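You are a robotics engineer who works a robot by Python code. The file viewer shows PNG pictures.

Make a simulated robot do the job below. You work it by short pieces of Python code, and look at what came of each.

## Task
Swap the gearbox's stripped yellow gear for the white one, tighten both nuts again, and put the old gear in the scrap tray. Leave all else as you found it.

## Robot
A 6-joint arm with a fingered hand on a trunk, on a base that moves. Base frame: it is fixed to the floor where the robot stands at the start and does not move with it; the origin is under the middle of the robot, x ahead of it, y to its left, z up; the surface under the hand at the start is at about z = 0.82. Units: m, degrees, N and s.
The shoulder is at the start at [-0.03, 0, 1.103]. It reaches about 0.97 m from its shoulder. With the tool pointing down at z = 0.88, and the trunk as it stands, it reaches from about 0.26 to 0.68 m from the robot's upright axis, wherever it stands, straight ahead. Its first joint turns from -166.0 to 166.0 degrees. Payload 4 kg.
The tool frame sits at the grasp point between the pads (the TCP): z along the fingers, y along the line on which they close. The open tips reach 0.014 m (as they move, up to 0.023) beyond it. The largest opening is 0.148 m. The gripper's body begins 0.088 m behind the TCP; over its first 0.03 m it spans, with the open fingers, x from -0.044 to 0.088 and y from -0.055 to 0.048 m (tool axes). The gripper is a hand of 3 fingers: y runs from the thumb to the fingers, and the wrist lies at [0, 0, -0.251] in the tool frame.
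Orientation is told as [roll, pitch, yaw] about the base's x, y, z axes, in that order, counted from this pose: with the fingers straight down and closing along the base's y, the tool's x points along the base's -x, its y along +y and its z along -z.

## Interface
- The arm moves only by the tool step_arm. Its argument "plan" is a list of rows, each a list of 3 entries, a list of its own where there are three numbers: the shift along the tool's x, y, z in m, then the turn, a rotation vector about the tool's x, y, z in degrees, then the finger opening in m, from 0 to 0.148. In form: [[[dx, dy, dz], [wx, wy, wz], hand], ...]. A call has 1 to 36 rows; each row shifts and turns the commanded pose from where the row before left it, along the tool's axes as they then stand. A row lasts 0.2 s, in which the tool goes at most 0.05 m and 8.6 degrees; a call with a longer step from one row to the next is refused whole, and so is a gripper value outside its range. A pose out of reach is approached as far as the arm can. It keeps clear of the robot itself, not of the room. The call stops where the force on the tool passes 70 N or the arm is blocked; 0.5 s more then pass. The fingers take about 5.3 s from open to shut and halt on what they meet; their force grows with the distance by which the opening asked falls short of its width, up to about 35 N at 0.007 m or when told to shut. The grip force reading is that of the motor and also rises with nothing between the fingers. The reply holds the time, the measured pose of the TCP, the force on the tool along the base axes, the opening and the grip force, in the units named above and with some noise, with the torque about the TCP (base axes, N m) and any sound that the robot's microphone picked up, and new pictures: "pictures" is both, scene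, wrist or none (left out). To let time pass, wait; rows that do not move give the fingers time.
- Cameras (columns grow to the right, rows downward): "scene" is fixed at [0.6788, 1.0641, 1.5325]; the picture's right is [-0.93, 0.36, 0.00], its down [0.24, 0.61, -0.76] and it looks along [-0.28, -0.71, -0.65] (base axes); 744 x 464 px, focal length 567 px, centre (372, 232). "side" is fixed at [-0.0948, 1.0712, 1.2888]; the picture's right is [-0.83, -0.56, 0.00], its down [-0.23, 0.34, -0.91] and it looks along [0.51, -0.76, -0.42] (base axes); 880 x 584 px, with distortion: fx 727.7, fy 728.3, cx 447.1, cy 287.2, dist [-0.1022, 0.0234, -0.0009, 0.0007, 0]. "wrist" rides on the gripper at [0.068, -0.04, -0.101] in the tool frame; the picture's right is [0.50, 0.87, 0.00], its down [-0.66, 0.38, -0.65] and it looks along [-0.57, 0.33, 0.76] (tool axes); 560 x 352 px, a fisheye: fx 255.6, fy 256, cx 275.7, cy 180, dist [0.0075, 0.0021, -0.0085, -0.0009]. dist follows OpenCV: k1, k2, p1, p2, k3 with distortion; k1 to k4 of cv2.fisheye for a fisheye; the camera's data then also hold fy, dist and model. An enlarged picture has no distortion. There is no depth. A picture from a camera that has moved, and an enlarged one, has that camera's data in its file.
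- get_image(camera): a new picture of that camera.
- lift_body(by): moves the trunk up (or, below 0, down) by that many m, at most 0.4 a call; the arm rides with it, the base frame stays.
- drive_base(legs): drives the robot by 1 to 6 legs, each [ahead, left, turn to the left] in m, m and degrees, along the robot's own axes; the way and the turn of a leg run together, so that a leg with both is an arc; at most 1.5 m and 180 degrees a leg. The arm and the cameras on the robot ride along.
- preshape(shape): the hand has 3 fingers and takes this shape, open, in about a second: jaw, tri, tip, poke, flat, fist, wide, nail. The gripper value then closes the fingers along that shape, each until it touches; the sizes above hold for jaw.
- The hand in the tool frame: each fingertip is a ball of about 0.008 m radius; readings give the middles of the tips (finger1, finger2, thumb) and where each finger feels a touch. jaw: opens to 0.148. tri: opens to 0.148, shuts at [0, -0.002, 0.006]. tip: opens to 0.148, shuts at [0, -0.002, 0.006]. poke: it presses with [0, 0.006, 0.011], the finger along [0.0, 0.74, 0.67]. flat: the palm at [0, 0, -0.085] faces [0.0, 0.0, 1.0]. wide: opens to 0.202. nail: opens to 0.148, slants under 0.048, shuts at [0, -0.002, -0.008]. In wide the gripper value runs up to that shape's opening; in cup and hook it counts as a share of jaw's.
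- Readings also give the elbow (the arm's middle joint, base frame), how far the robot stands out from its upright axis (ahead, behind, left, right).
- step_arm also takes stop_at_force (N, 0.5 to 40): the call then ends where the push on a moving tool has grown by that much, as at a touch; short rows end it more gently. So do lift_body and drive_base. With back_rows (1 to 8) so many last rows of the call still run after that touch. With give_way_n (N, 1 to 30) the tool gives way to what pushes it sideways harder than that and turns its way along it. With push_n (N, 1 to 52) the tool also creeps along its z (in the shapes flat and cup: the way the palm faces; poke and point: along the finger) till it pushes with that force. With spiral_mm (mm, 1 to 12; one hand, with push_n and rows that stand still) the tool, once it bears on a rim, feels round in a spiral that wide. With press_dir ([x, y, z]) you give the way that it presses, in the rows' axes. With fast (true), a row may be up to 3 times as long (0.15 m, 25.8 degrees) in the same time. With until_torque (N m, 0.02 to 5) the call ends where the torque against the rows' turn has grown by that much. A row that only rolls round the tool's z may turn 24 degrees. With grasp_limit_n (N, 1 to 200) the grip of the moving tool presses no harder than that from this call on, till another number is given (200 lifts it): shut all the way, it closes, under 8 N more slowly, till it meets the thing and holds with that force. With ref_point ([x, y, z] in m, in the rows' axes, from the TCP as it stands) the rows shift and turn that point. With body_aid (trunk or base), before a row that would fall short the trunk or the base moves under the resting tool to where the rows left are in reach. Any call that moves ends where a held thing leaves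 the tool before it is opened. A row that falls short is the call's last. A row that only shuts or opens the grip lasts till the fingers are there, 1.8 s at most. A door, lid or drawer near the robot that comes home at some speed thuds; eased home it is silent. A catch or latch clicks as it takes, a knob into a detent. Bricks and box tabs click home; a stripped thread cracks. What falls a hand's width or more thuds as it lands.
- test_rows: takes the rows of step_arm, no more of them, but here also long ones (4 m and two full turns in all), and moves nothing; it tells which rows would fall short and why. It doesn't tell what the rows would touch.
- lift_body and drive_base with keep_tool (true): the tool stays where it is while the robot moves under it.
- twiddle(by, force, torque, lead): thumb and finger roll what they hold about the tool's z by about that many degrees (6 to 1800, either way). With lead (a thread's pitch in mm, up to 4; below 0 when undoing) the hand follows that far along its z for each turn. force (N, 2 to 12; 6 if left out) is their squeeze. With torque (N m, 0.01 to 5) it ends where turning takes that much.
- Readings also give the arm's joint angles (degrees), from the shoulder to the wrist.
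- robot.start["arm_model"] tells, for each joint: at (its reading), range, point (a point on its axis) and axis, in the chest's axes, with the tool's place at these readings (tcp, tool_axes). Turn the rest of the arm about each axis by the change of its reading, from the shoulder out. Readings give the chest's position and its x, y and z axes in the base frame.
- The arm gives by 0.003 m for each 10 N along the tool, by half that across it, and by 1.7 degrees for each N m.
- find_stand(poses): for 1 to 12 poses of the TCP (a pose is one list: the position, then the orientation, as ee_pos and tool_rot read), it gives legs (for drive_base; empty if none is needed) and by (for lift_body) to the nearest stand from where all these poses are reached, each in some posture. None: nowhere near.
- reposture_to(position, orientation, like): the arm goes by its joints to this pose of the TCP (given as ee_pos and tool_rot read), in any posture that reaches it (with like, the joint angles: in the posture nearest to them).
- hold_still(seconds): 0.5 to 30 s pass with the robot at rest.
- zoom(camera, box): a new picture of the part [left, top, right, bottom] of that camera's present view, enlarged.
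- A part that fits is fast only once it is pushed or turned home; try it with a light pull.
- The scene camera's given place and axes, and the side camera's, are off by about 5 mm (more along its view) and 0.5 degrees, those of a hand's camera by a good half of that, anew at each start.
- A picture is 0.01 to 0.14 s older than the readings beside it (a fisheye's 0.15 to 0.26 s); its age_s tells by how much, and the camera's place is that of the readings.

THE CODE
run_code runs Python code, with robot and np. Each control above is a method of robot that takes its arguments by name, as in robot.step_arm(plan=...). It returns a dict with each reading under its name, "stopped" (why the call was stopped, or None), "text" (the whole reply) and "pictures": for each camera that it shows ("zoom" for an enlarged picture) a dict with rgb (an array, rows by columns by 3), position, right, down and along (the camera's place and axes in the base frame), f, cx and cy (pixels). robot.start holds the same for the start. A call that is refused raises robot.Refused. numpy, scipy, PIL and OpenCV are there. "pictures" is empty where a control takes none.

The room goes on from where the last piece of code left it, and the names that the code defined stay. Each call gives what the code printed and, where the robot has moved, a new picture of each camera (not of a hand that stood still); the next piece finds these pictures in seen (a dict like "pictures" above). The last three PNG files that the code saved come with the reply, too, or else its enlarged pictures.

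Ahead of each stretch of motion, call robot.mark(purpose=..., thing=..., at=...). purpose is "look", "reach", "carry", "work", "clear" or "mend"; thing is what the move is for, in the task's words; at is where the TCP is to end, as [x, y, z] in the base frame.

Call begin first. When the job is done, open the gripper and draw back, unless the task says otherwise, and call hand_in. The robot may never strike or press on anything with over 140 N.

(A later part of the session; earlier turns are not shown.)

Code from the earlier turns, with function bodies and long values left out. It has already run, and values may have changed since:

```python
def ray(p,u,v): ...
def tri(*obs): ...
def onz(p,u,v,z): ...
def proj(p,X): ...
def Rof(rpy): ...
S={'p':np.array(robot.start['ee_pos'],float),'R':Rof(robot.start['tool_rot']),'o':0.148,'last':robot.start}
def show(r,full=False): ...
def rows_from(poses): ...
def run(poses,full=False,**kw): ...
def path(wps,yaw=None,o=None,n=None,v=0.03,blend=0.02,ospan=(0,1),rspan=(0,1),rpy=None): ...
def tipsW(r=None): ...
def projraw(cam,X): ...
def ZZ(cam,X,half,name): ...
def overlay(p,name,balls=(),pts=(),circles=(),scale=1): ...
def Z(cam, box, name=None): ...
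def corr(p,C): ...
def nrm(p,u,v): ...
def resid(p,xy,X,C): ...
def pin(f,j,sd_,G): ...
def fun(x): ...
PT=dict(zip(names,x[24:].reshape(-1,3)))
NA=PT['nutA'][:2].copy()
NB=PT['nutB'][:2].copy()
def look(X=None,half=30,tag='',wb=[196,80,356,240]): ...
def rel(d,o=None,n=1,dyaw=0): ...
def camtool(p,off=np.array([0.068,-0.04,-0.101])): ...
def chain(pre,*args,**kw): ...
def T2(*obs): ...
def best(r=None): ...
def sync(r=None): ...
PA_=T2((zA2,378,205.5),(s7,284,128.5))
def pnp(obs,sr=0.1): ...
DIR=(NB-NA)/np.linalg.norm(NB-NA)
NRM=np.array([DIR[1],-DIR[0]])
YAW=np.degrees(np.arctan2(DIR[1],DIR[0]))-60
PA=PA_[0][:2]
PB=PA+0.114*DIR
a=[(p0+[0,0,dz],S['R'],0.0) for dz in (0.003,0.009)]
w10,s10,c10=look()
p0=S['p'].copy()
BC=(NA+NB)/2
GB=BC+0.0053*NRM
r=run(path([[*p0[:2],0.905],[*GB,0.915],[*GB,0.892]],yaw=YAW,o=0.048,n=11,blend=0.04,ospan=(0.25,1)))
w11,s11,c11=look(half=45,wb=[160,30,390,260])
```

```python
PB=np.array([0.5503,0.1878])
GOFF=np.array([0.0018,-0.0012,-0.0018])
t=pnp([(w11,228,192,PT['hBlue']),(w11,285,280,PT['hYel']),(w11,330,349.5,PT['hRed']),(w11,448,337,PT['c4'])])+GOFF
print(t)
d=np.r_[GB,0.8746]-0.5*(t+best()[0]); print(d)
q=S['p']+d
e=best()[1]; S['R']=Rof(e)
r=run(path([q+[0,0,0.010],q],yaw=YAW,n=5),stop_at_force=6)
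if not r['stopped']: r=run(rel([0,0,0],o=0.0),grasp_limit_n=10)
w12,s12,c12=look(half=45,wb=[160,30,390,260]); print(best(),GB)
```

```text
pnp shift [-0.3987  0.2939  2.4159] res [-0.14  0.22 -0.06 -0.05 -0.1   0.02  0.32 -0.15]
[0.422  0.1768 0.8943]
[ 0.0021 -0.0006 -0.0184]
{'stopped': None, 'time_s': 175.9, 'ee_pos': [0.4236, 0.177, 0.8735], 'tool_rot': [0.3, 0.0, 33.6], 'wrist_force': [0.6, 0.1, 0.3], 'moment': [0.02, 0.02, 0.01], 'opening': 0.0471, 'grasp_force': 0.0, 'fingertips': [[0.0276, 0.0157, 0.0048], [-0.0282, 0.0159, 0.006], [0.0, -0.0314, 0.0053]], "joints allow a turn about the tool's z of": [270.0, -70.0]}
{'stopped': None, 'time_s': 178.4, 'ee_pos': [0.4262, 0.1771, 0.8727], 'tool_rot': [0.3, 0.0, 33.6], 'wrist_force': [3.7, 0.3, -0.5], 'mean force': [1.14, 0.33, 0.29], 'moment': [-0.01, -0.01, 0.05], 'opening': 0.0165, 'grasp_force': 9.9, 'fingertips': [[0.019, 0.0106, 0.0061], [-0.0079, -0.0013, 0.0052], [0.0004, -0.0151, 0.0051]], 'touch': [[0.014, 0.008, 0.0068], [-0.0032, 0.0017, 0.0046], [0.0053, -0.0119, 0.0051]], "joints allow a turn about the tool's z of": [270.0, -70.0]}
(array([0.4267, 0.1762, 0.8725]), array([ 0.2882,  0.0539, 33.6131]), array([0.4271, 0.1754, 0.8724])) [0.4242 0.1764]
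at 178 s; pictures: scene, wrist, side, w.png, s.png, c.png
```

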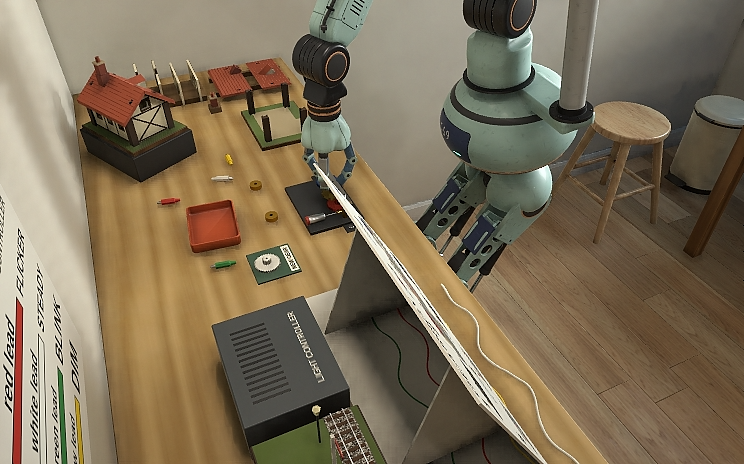

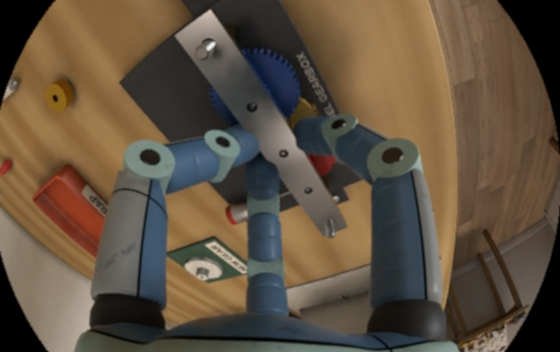

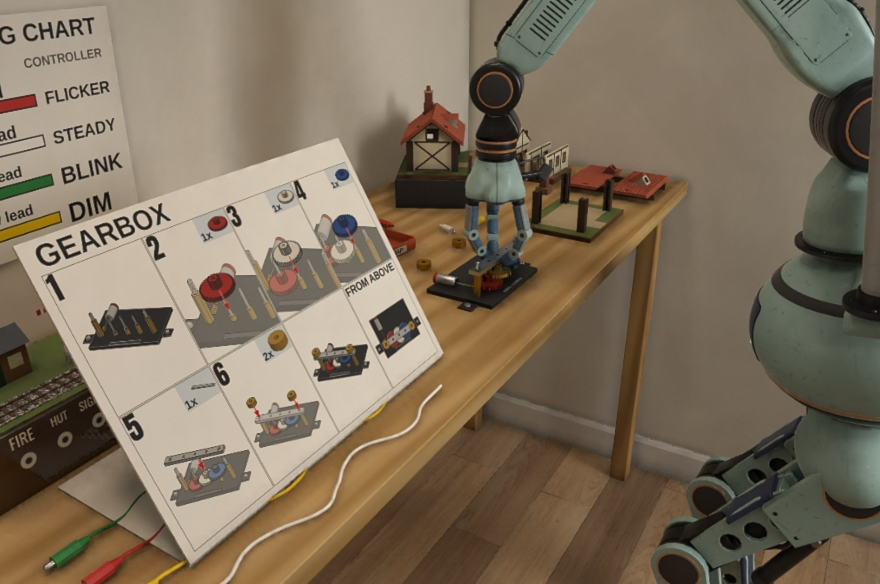

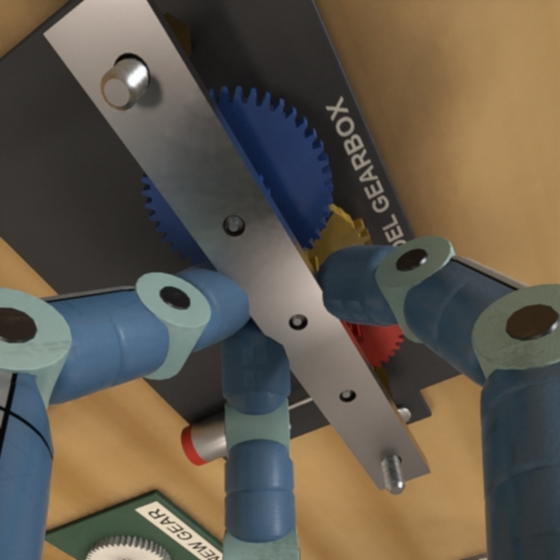

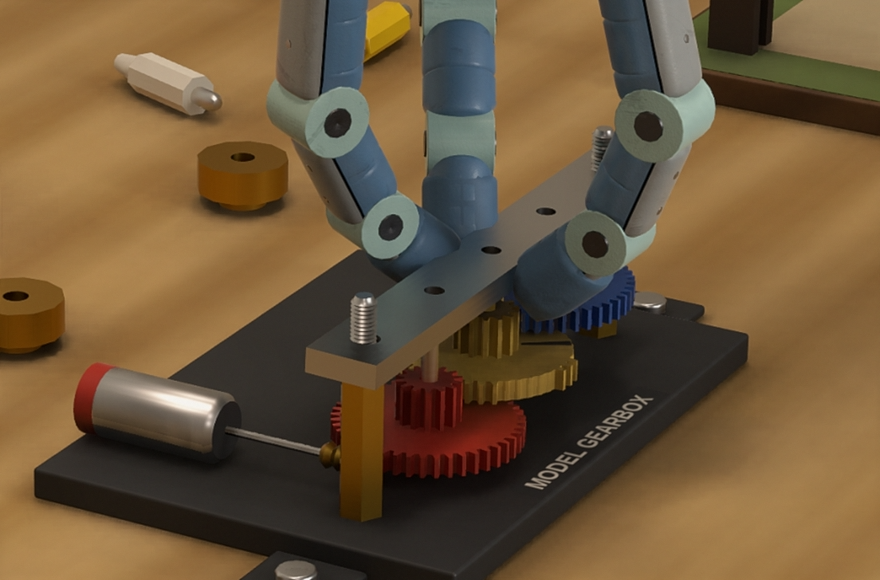

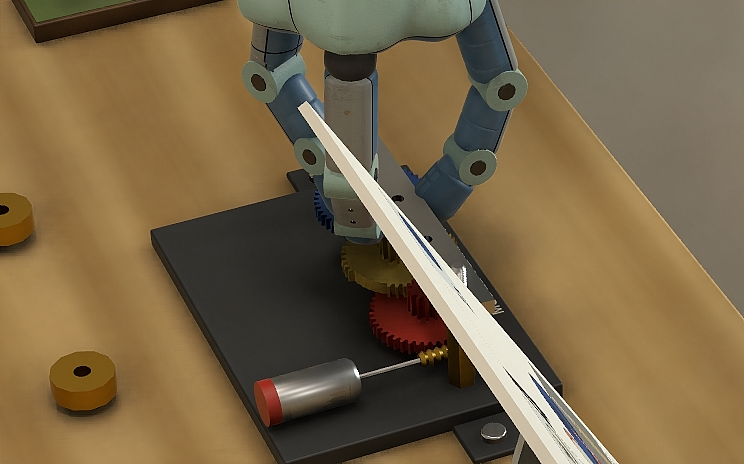

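```python
show(robot.hold_still(seconds=0.6))
w12,s12,c12=look(half=28); print(best())
```

```text
{'stopped': None, 'time_s': 179.0, 'ee_pos': [0.4262, 0.177, 0.8727], 'tool_rot': [0.3, 0.0, 33.6], 'wrist_force': [3.0, -0.1, -0.3], 'mean force': [3.01, 0.23, -0.28], 'moment': [0.0, -0.03, 0.02], 'opening': 0.016, 'grasp_force': 10.5, 'fingertips': [[0.019, 0.0106, 0.0061], [-0.0079, -0.0013, 0.0052], [0.0005, -0.0138, 0.005]], 'touch': [[0.0128, 0.0081, 0.0063], [-0.0032, 0.0018, 0.0043], [0.0048, -0.0124, 0.0053]]}
(array([0.4267, 0.1762, 0.8726]), array([ 0.2861,  0.0577, 33.6159]), array([0.4272, 0.1754, 0.8725]))
at 179 s; pictures: scene, wrist, side, w.png, s.png, c.png
```

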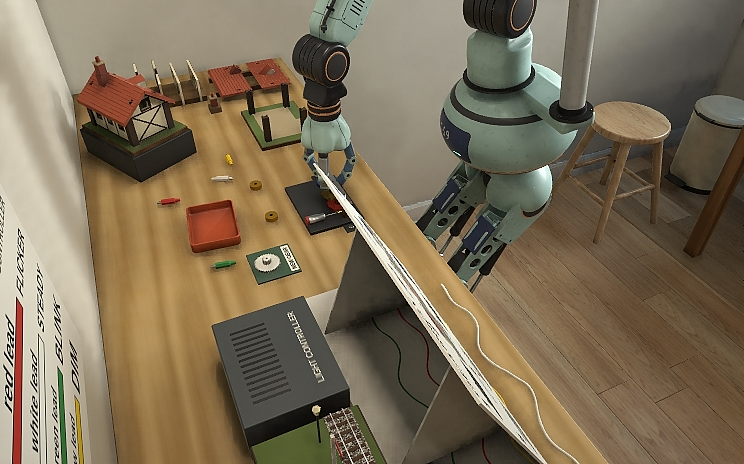

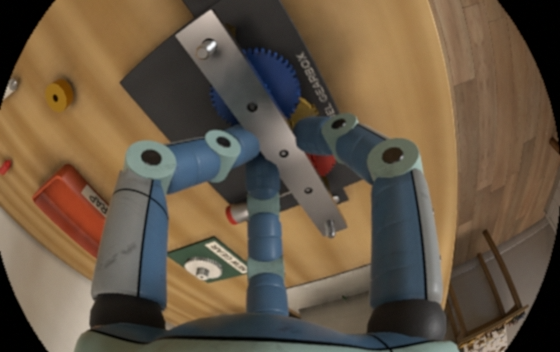

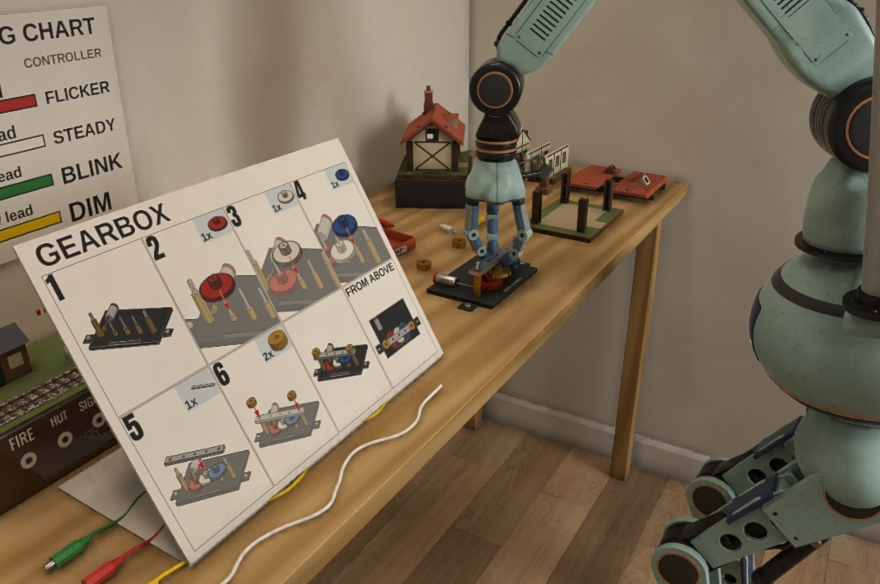

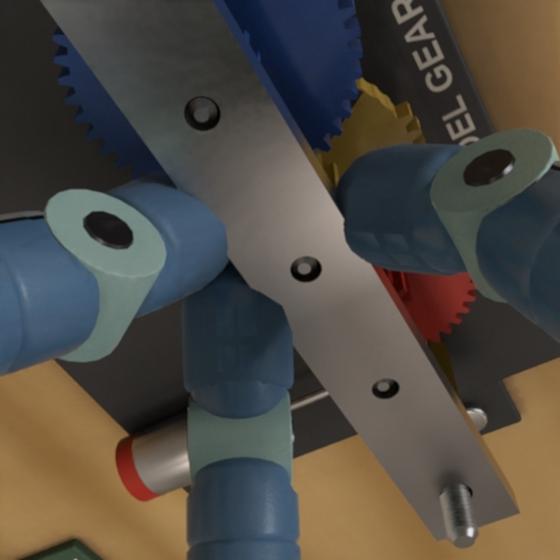

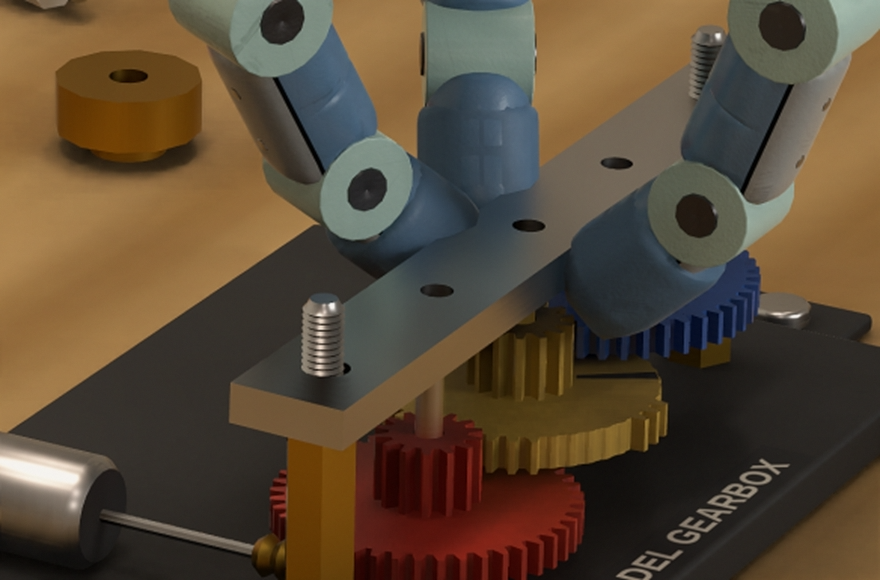

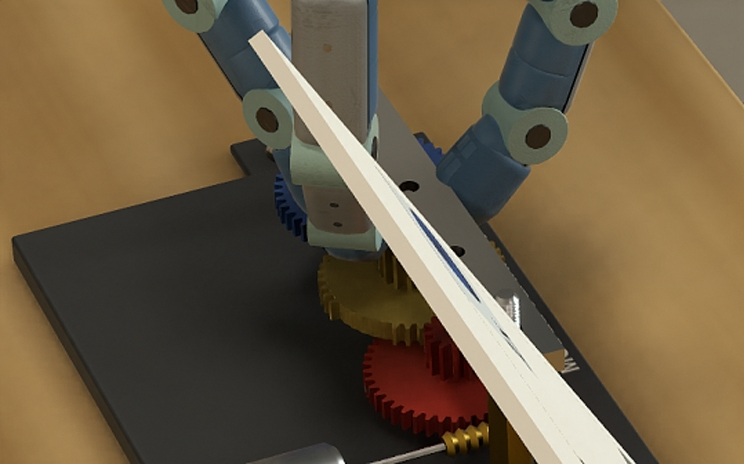

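```python
sync(); S['o']=0.0; p0=S['p'].copy()
PC=(PA+PB)/2
robot.mark(purpose='carry',thing='gearbox bridge',at=[*(PC+0.008*NRM),0.841])
r=run([(p0+d,S['R'],0.0) for d in ([0.0008,0,0.0005],[0.0012,0,0.002],[0.0012,0,0.0045],[0.0012,0,0.007],[0.0012,0,0.009],[0.0012,0,0.009],[0.0012,0,0.009])],stop_at_force=6)
w13,s13,c13=look(half=35,wb=[160,30,390,260]); print(best())
```

```text
{'stopped': None, 'time_s': 180.6, 'ee_pos': [0.4262, 0.1779, 0.883], 'tool_rot': [0.3, 0.1, 33.6], 'wrist_force': [0.9, 0.9, -0.8], 'mean force': [0.72, 0.73, -0.48], 'moment': [0.0, -0.01, -0.05], 'opening': 0.0165, 'grasp_force': 6.6, 'fingertips': [[0.0194, 0.0113, 0.0062], [-0.0085, 0.0018, 0.0047], [0.0003, -0.0141, 0.0045]], 'touch': [[0.0152, 0.0074, 0.0055], [-0.0025, 0.0037, 0.0055], [0.0047, -0.0105, 0.0037]], "joints allow a turn about the tool's z of": [270.0, -70.0]}
(array([0.4264, 0.1773, 0.8818]), array([ 0.2729,  0.0455, 33.6146]), array([0.4265, 0.1766, 0.8807]))
at 181 s; pictures: scene, wrist, side, w.png, s.png, c.png
```

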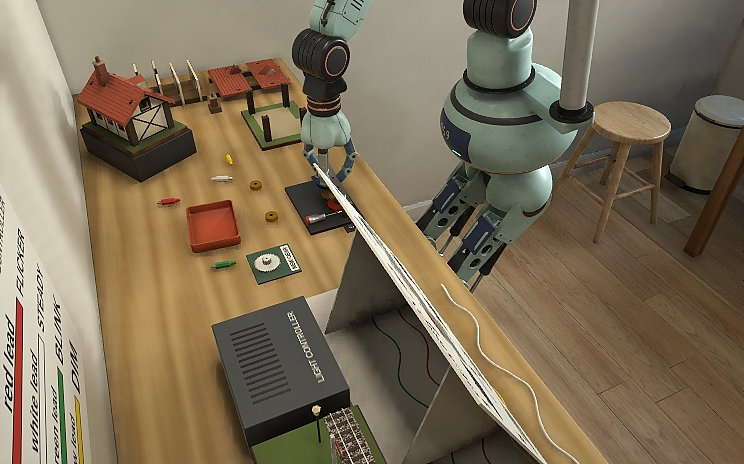

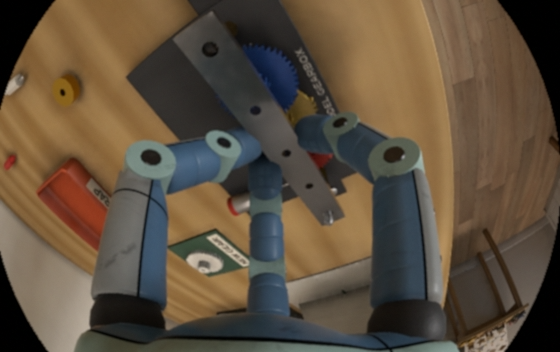

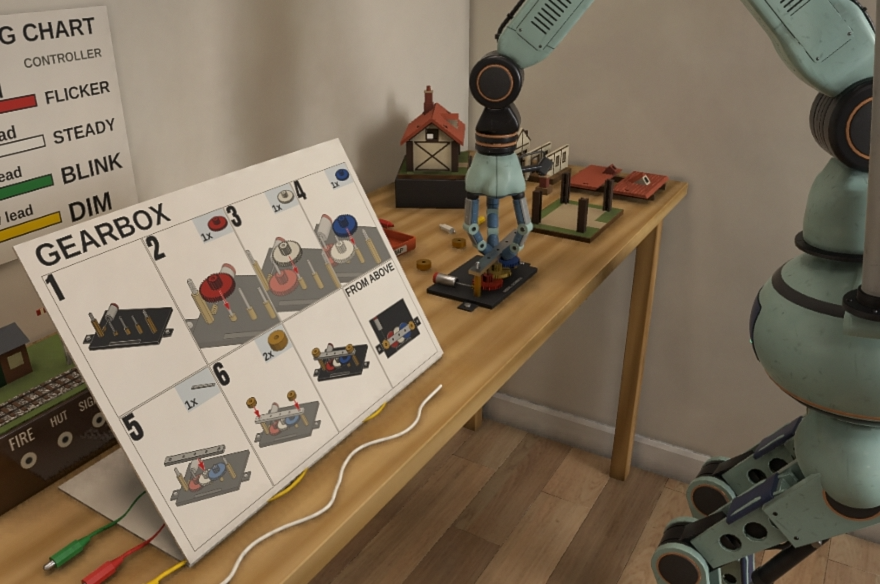

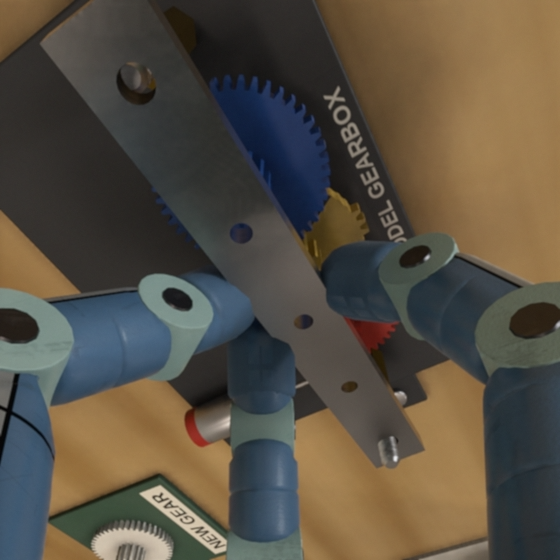

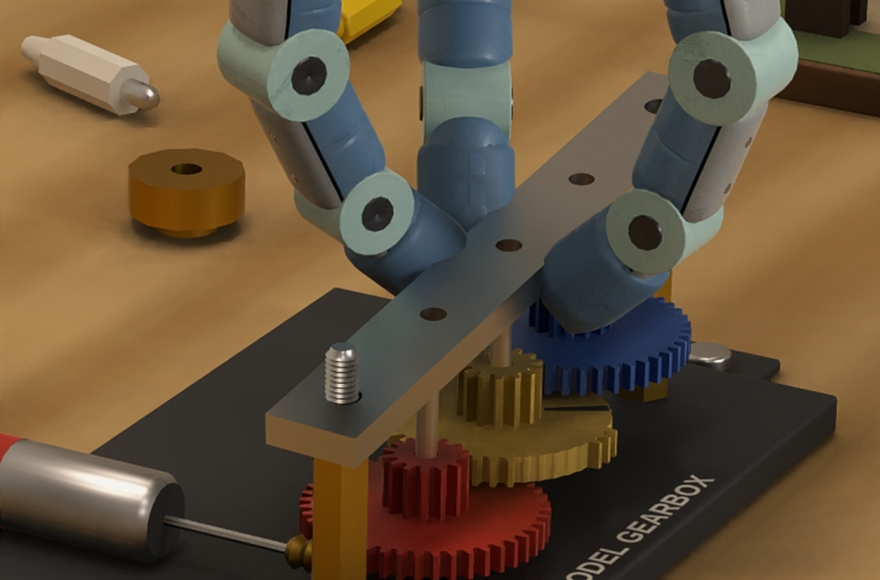

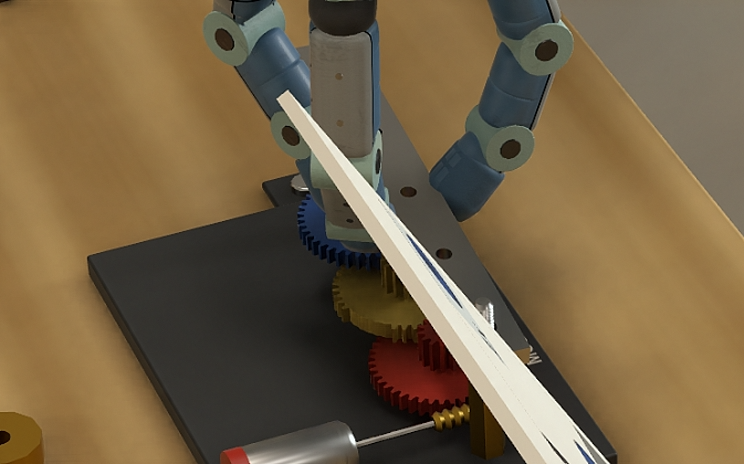

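```python
print('A',T2((s13,656,106),(w13,136,83)),NA)
print('blue',T2((s13,581.5,179),(w13,241,233)),PT['hBlue'])
print('yel',T2((s13,508.5,245),(w13,303.5,322),(c13,408,191.5)),T2((s13,508.5,245),(c13,408,191.5)),PT['hYel'])
print('red',T2((s13,433,314),(w13,349.5,387),(c13,444,254)),T2((s13,433,314),(c13,444,254)),PT['hRed'])
a=Z('wrist',[175,15,255,85],'a.png'); b=ZZ('side',[*NA,0.88],14,'b.png')
```

```text
A (array([0.4219, 0.1139, 0.8879]), [0.2, 0.2]) [0.4227 0.1137]
blue (array([0.4198, 0.1469, 0.8842]), [0.3, 0.3]) [0.4207 0.147  0.8714]
yel (array([0.418 , 0.1764, 0.8808]), [0.1, 0.7, 0.6]) (array([0.4175, 0.177 , 0.8811]), [0.0, 0.0]) [0.4187 0.1761 0.8716]
red (array([0.4165, 0.2055, 0.8773]), [0.1, 0.7, 0.6]) (array([0.4161, 0.2061, 0.8776]), [0.1, 0.1]) [0.4171 0.2053 0.8716]
at 181 s; pictures: a.png, b.png
```

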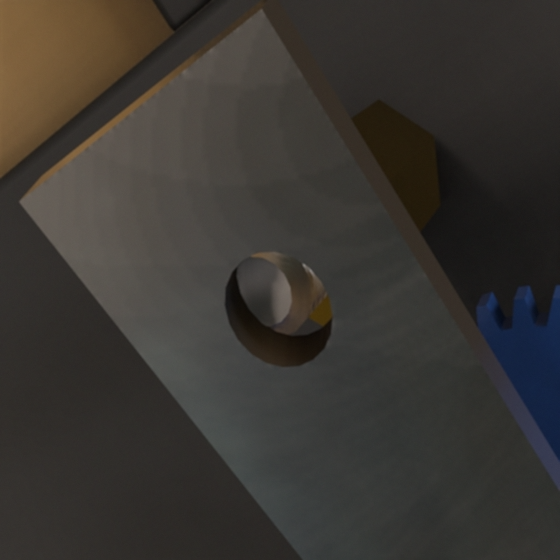

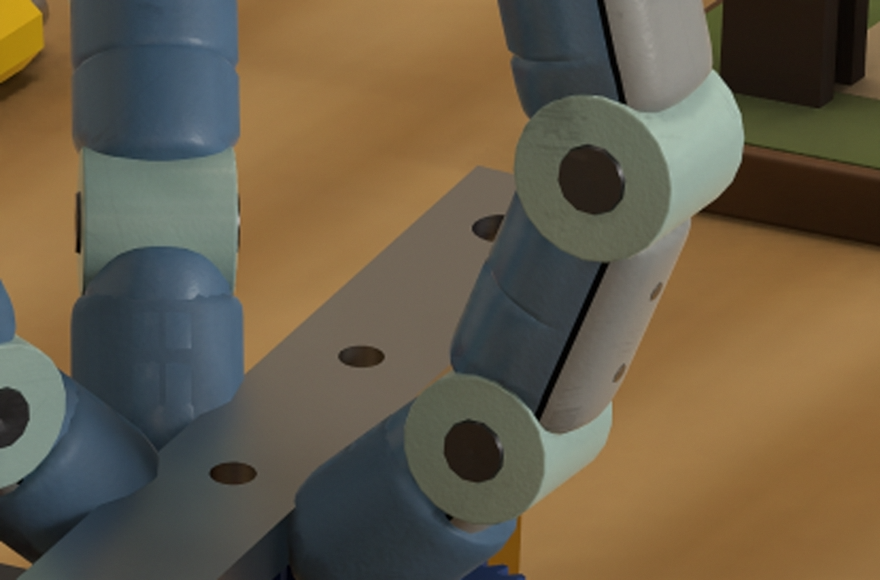

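```python
robot.mark(purpose='mend',thing='gearbox bridge',at=[0.427,0.177,0.873])
p0=S['p'].copy()
r=run([(p0+d,S['R'],0.0) for d in ([0.0005,0,-0.001],[0.0005,0,-0.003],[0.0005,0,-0.005],[0.0005,0,-0.007],[0.0005,0,-0.0085],[0.0005,0,-0.0095])],stop_at_force=4)
w14,s14,c14=look(half=35,wb=[160,30,390,260]); print(best())
```

```text
{'stopped': None, 'time_s': 182.3, 'ee_pos': [0.4265, 0.1767, 0.8737], 'tool_rot': [0.3, 0.1, 33.7], 'wrist_force': [0.5, 0.0, 0.3], 'moment': [0.02, -0.02, -0.02], 'opening': 0.0169, 'grasp_force': 7.0, 'fingertips': [[0.0194, 0.0113, 0.0062], [-0.0075, -0.0018, 0.0045], [0.0003, -0.0141, 0.0045]], 'touch': [[0.015, 0.008, 0.0065], [-0.0021, 0.002, 0.0043], [0.0047, -0.0104, 0.0056]], "joints allow a turn about the tool's z of": [270.0, -70.0]}
(array([0.427 , 0.1768, 0.8735]), array([ 0.301 ,  0.0689, 33.6525]), array([0.4275, 0.177 , 0.8733]))
at 182 s; pictures: scene, wrist, side, w.png, s.png, c.png
```

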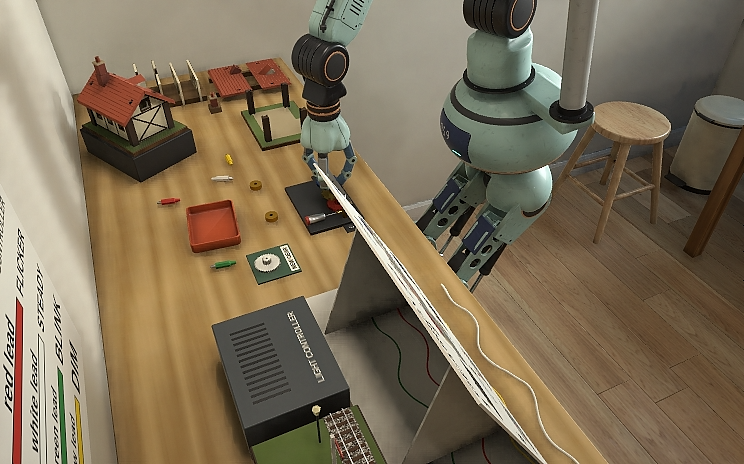

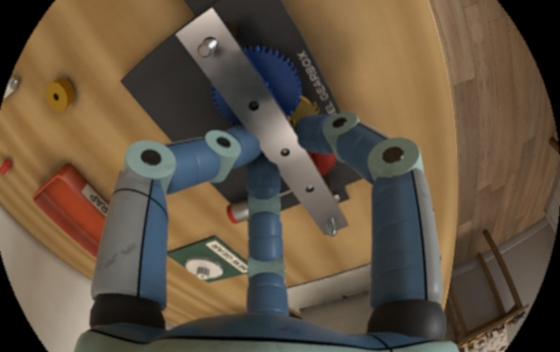

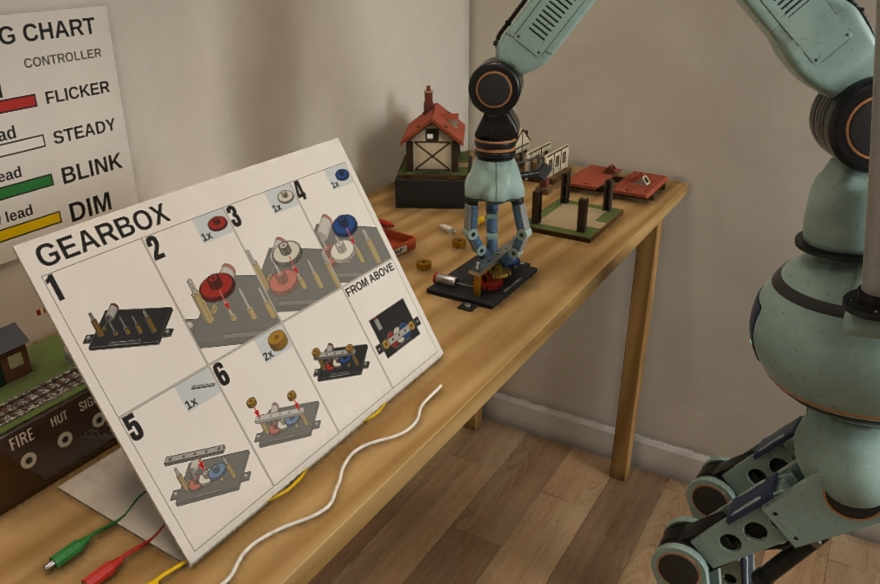

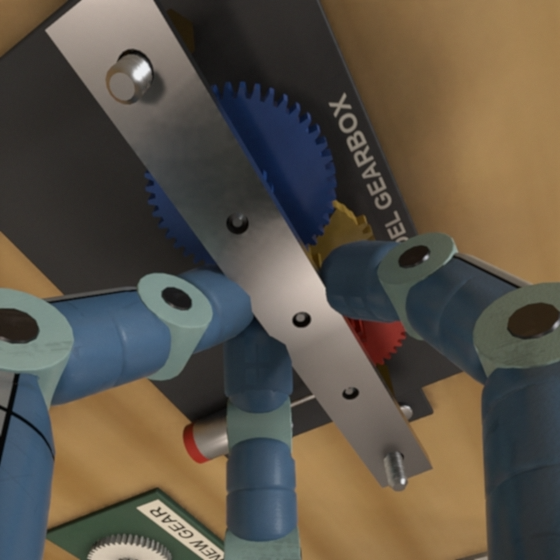

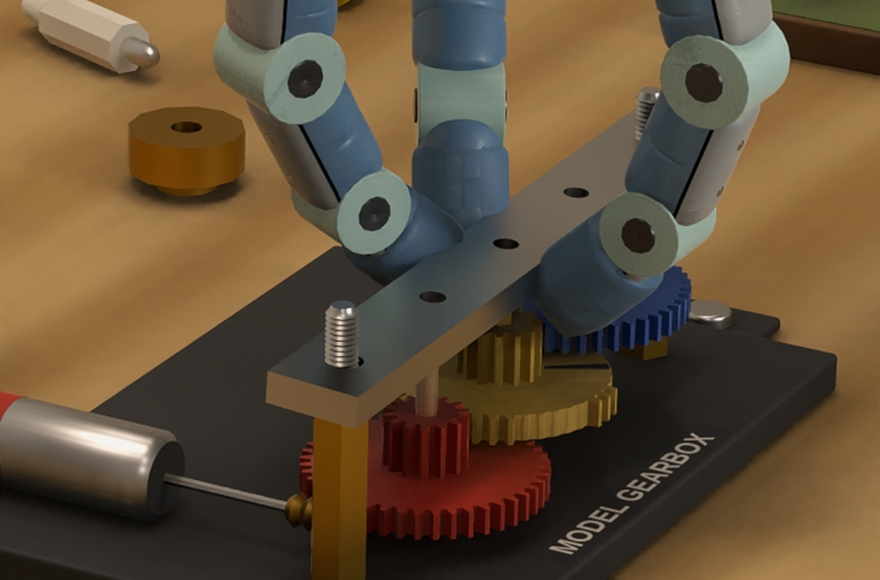

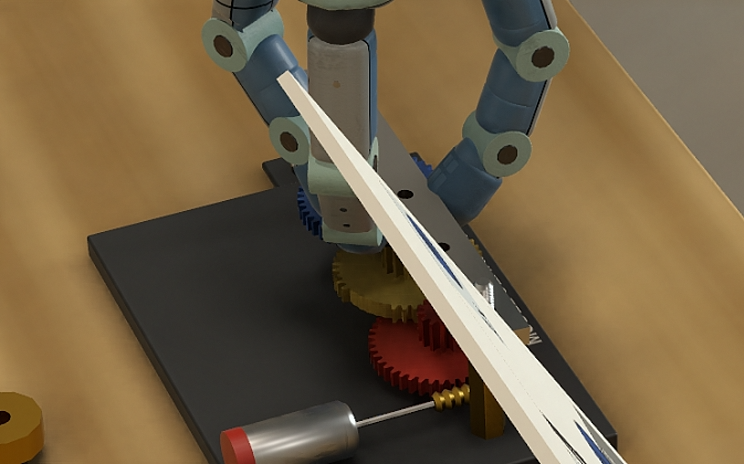

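```python
robot.mark(purpose='mend',thing='gearbox bridge',at=[*GB,0.8746])
run(rel([0,0,0],o=0.038))
b=best()[0]; d=np.r_[GB+0.0004*NRM,0.8744]-b; print(d)
run(rel(d,o=0.033,n=2))
r=run(rel([0,0,0],o=0.024,n=3),grasp_limit_n=6)
w15,s15,c15=look(half=35,wb=[160,30,390,260]); print(best())
```

```text
{'stopped': None, 'time_s': 183.5, 'ee_pos': [0.4262, 0.1765, 0.8738], 'tool_rot': [0.3, 0.1, 33.7], 'wrist_force': [-0.6, 0.0, -0.1], 'mean force': [0.31, 0.34, 0.08], 'moment': [0.03, -0.01, 0.03], 'opening': 0.0389, 'grasp_force': 0.0, 'fingertips': [[0.0247, 0.0145, 0.0056], [-0.0229, 0.0122, 0.0058], [-0.0008, -0.0268, 0.0065]], "joints allow a turn about the tool's z of": [270.0, -70.0]}
[-0.0022 -0.0001  0.0008]
{'stopped': None, 'time_s': 184.4, 'ee_pos': [0.4238, 0.1764, 0.8742], 'tool_rot': [0.3, 0.1, 33.7], 'wrist_force': [0.0, 0.9, -0.3], 'moment': [0.01, 0.01, -0.01], 'opening': 0.0343, 'grasp_force': 0.1, 'fingertips': [[0.0188, 0.0116, 0.0053], [-0.019, 0.0112, 0.0048], [0.001, -0.0236, 0.0057]], 'touch': [[0.0117, 0.0068, 0.0048], None, None], "joints allow a turn about the tool's z of": [270.0, -70.0]}
{'stopped': None, 'time_s': 185.6, 'ee_pos': [0.4239, 0.1764, 0.8741], 'tool_rot': [0.3, 0.1, 33.7], 'wrist_force': [-1.0, 0.1, 0.7], 'mean force': [-0.03, -0.09, 0.0], 'moment': [0.0, -0.01, -0.02], 'opening': 0.0262, 'grasp_force': 5.9, 'fingertips': [[0.0178, 0.0113, 0.0048], [-0.0149, 0.0071, 0.0038], [-0.0001, -0.0178, 0.0057]], 'touch': [[0.0131, 0.0067, 0.0046], [-0.0105, 0.0101, 0.0041], [0.0047, -0.0146, 0.0057]], "joints allow a turn about the tool's z of": [270.0, -70.0]}
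(array([0.4243, 0.1765, 0.8737]), array([ 0.3293,  0.0722, 33.6687]), array([0.4247, 0.1766, 0.8734]))
at 186 s; pictures: scene, wrist, side, w.png, s.png, c.png
```

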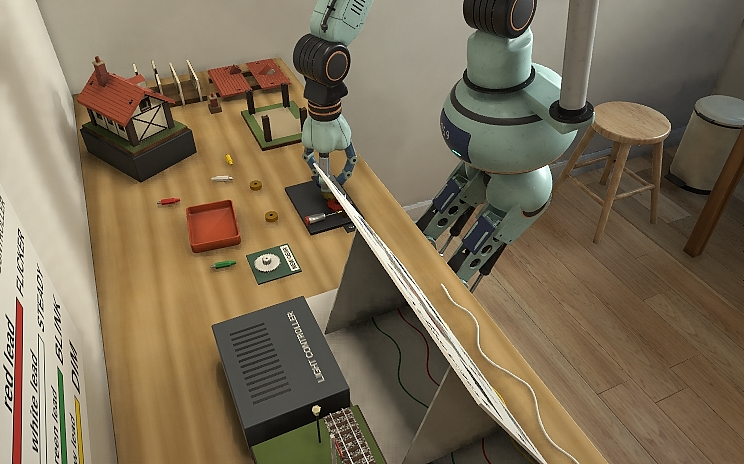

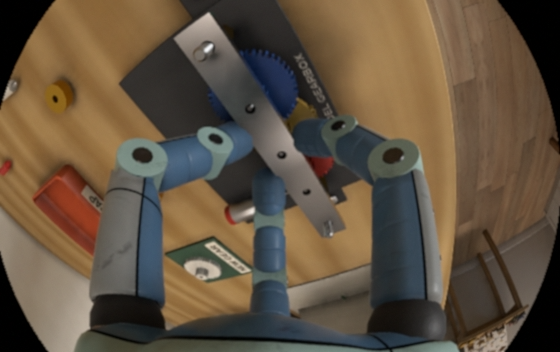

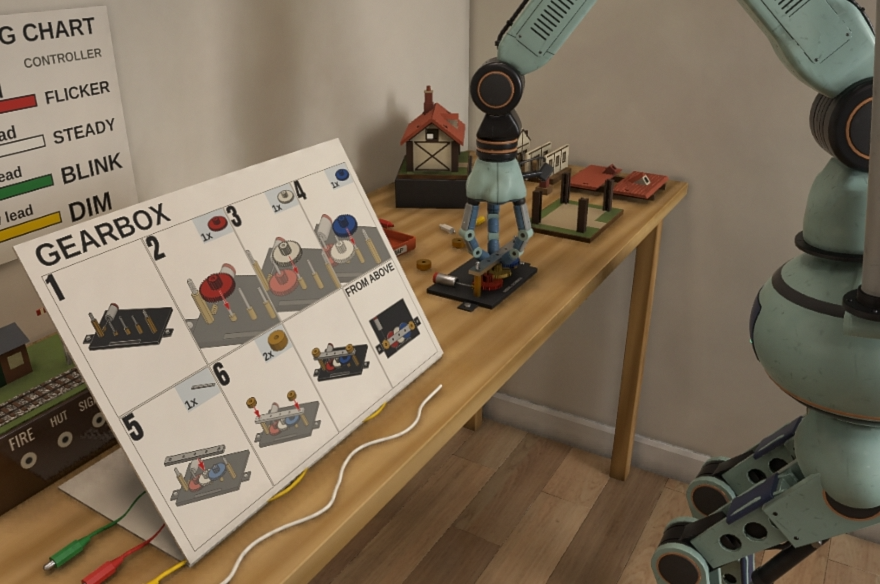

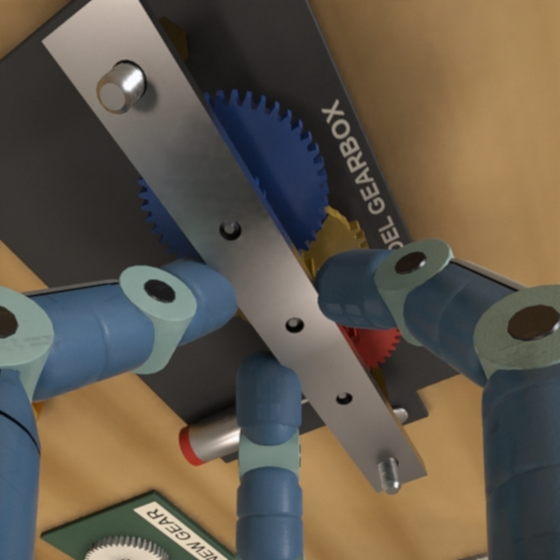

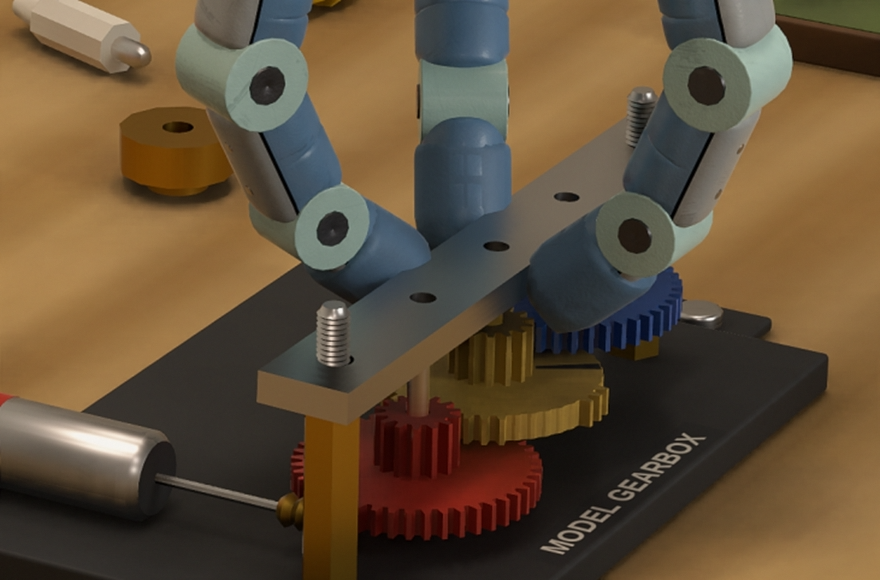

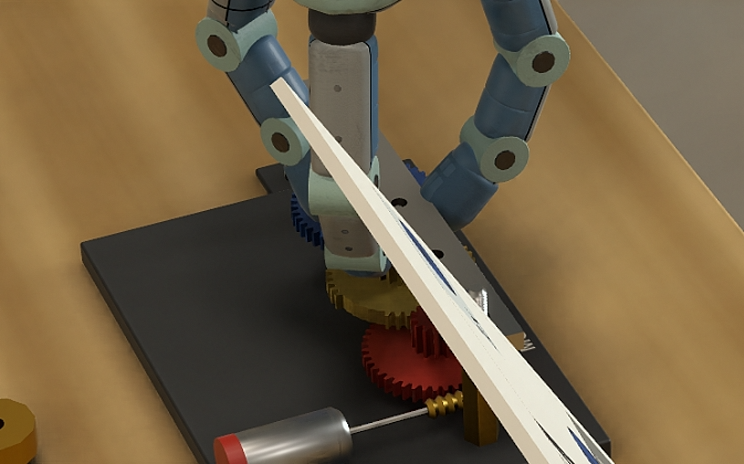

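```python
robot.mark(purpose='carry',thing='gearbox bridge',at=[*(PC+0.0055*NRM),0.842])
GB_cmd=S['p'].copy(); GB_R=S['R'].copy()
r=run(rel([0,0,0.008],n=5),stop_at_force=4)
w16,s16,c16=look(half=35,wb=[160,30,390,260]); print(best())
```

```text
{'stopped': None, 'time_s': 186.9, 'ee_pos': [0.4236, 0.1773, 0.8822], 'tool_rot': [0.3, 0.1, 33.6], 'wrist_force': [0.9, -0.7, -0.8], 'moment': [-0.02, -0.02, -0.03], 'opening': 0.0259, 'grasp_force': 5.9, 'fingertips': [[0.0179, 0.0107, 0.0042], [-0.0146, 0.0083, 0.0032], [-0.0001, -0.0178, 0.0057]], 'touch': [[0.0135, 0.0065, 0.0045], [-0.0099, 0.0103, 0.0041], [0.0051, -0.0148, 0.0045]], "joints allow a turn about the tool's z of": [270.0, -70.0]}
(array([0.4243, 0.1768, 0.8818]), array([ 0.3228,  0.0957, 33.6454]), array([0.425 , 0.1762, 0.8814]))
at 187 s; pictures: scene, wrist, side, w.png, s.png, c.png
```

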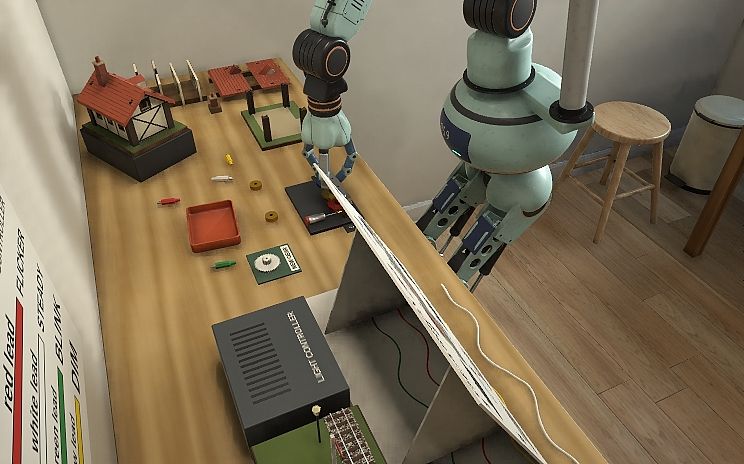

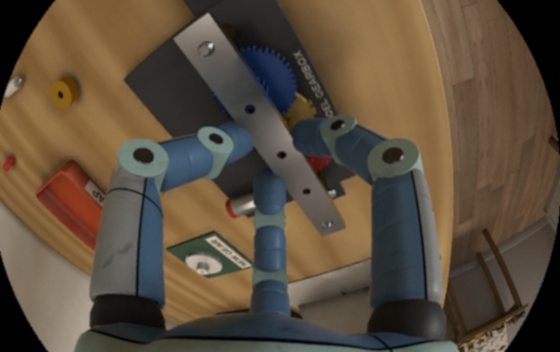

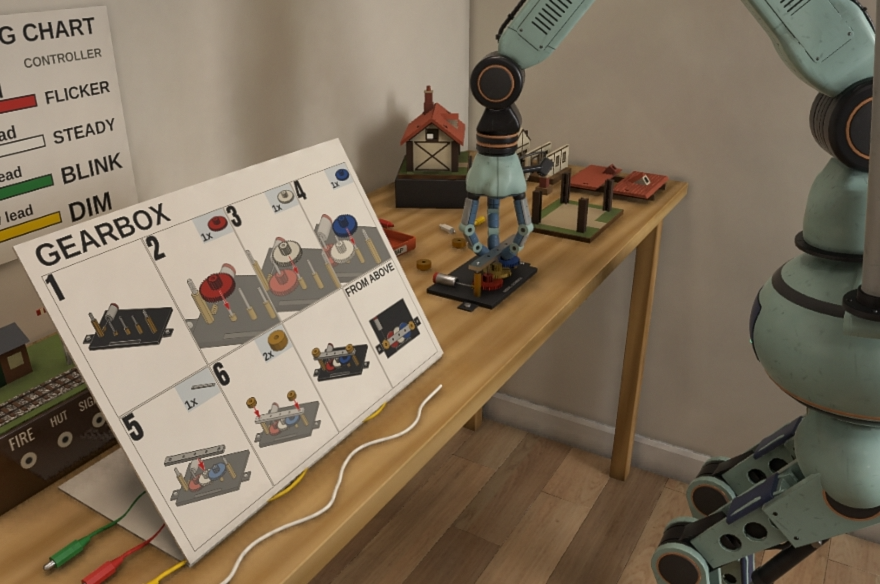

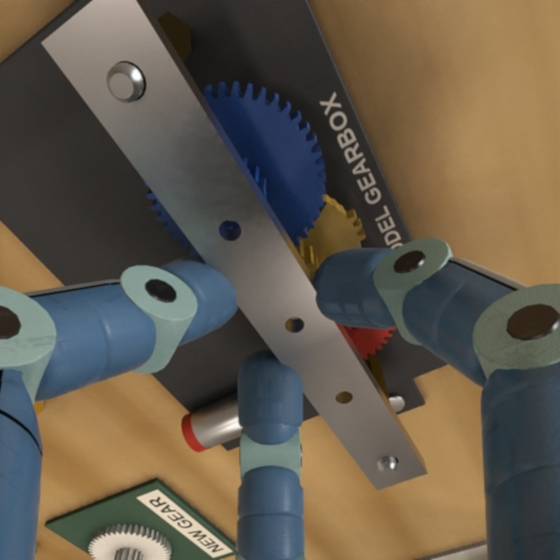

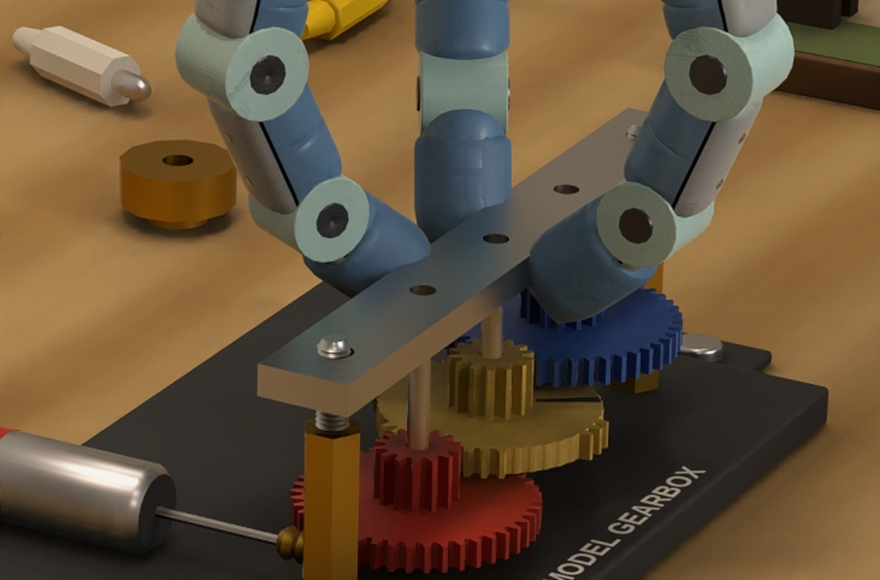

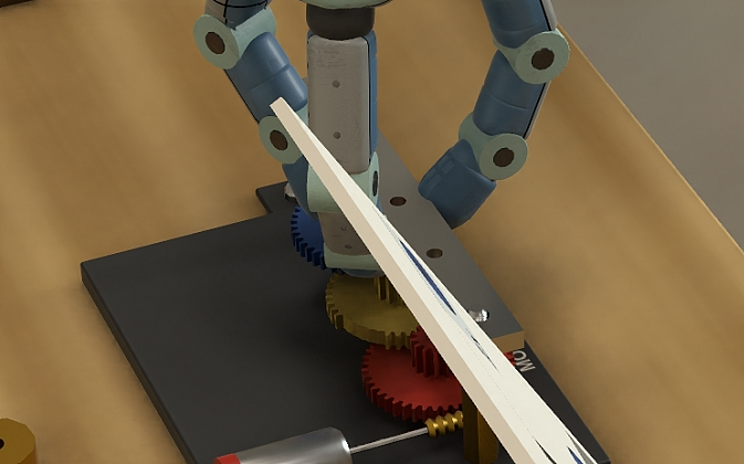

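```python
p0=S['p'].copy(); q=GB_cmd+np.r_[PC-BC,-0.0323]
a=[(p0+[0,0,dz],S['R'],S['o']) for dz in (0.002,0.005,0.008,0.012)]
r=run(chain(a,[[*p0[:2],0.92],[*q[:2],0.905],q+[0,0,0.005]],n=12,blend=0.035))
w17,s17,c17=look(half=40,wb=[160,30,390,260]); print(best())
```

```text
{'stopped': None, 'time_s': 190.4, 'ee_pos': [0.5585, 0.1318, 0.8471], 'tool_rot': [0.3, 0.1, 33.7], 'wrist_force': [-0.6, 0.2, -0.4], 'moment': [-0.03, -0.05, -0.02], 'opening': 0.0256, 'grasp_force': 6.3, 'fingertips': [[0.0182, 0.0104, 0.0048], [-0.0152, 0.0074, 0.004], [-0.0001, -0.0178, 0.0057]], 'touch': [[0.0131, 0.0081, 0.0052], [-0.0095, 0.0104, 0.004], [0.0051, -0.015, 0.0061]], "joints allow a turn about the tool's z of": [280.0, -60.0]}
(array([0.5581, 0.1321, 0.8469]), array([ 0.3285,  0.1186, 33.7196]), array([0.5578, 0.1323, 0.8467]))
at 190 s; pictures: scene, wrist, side, w.png, s.png, c.png
```

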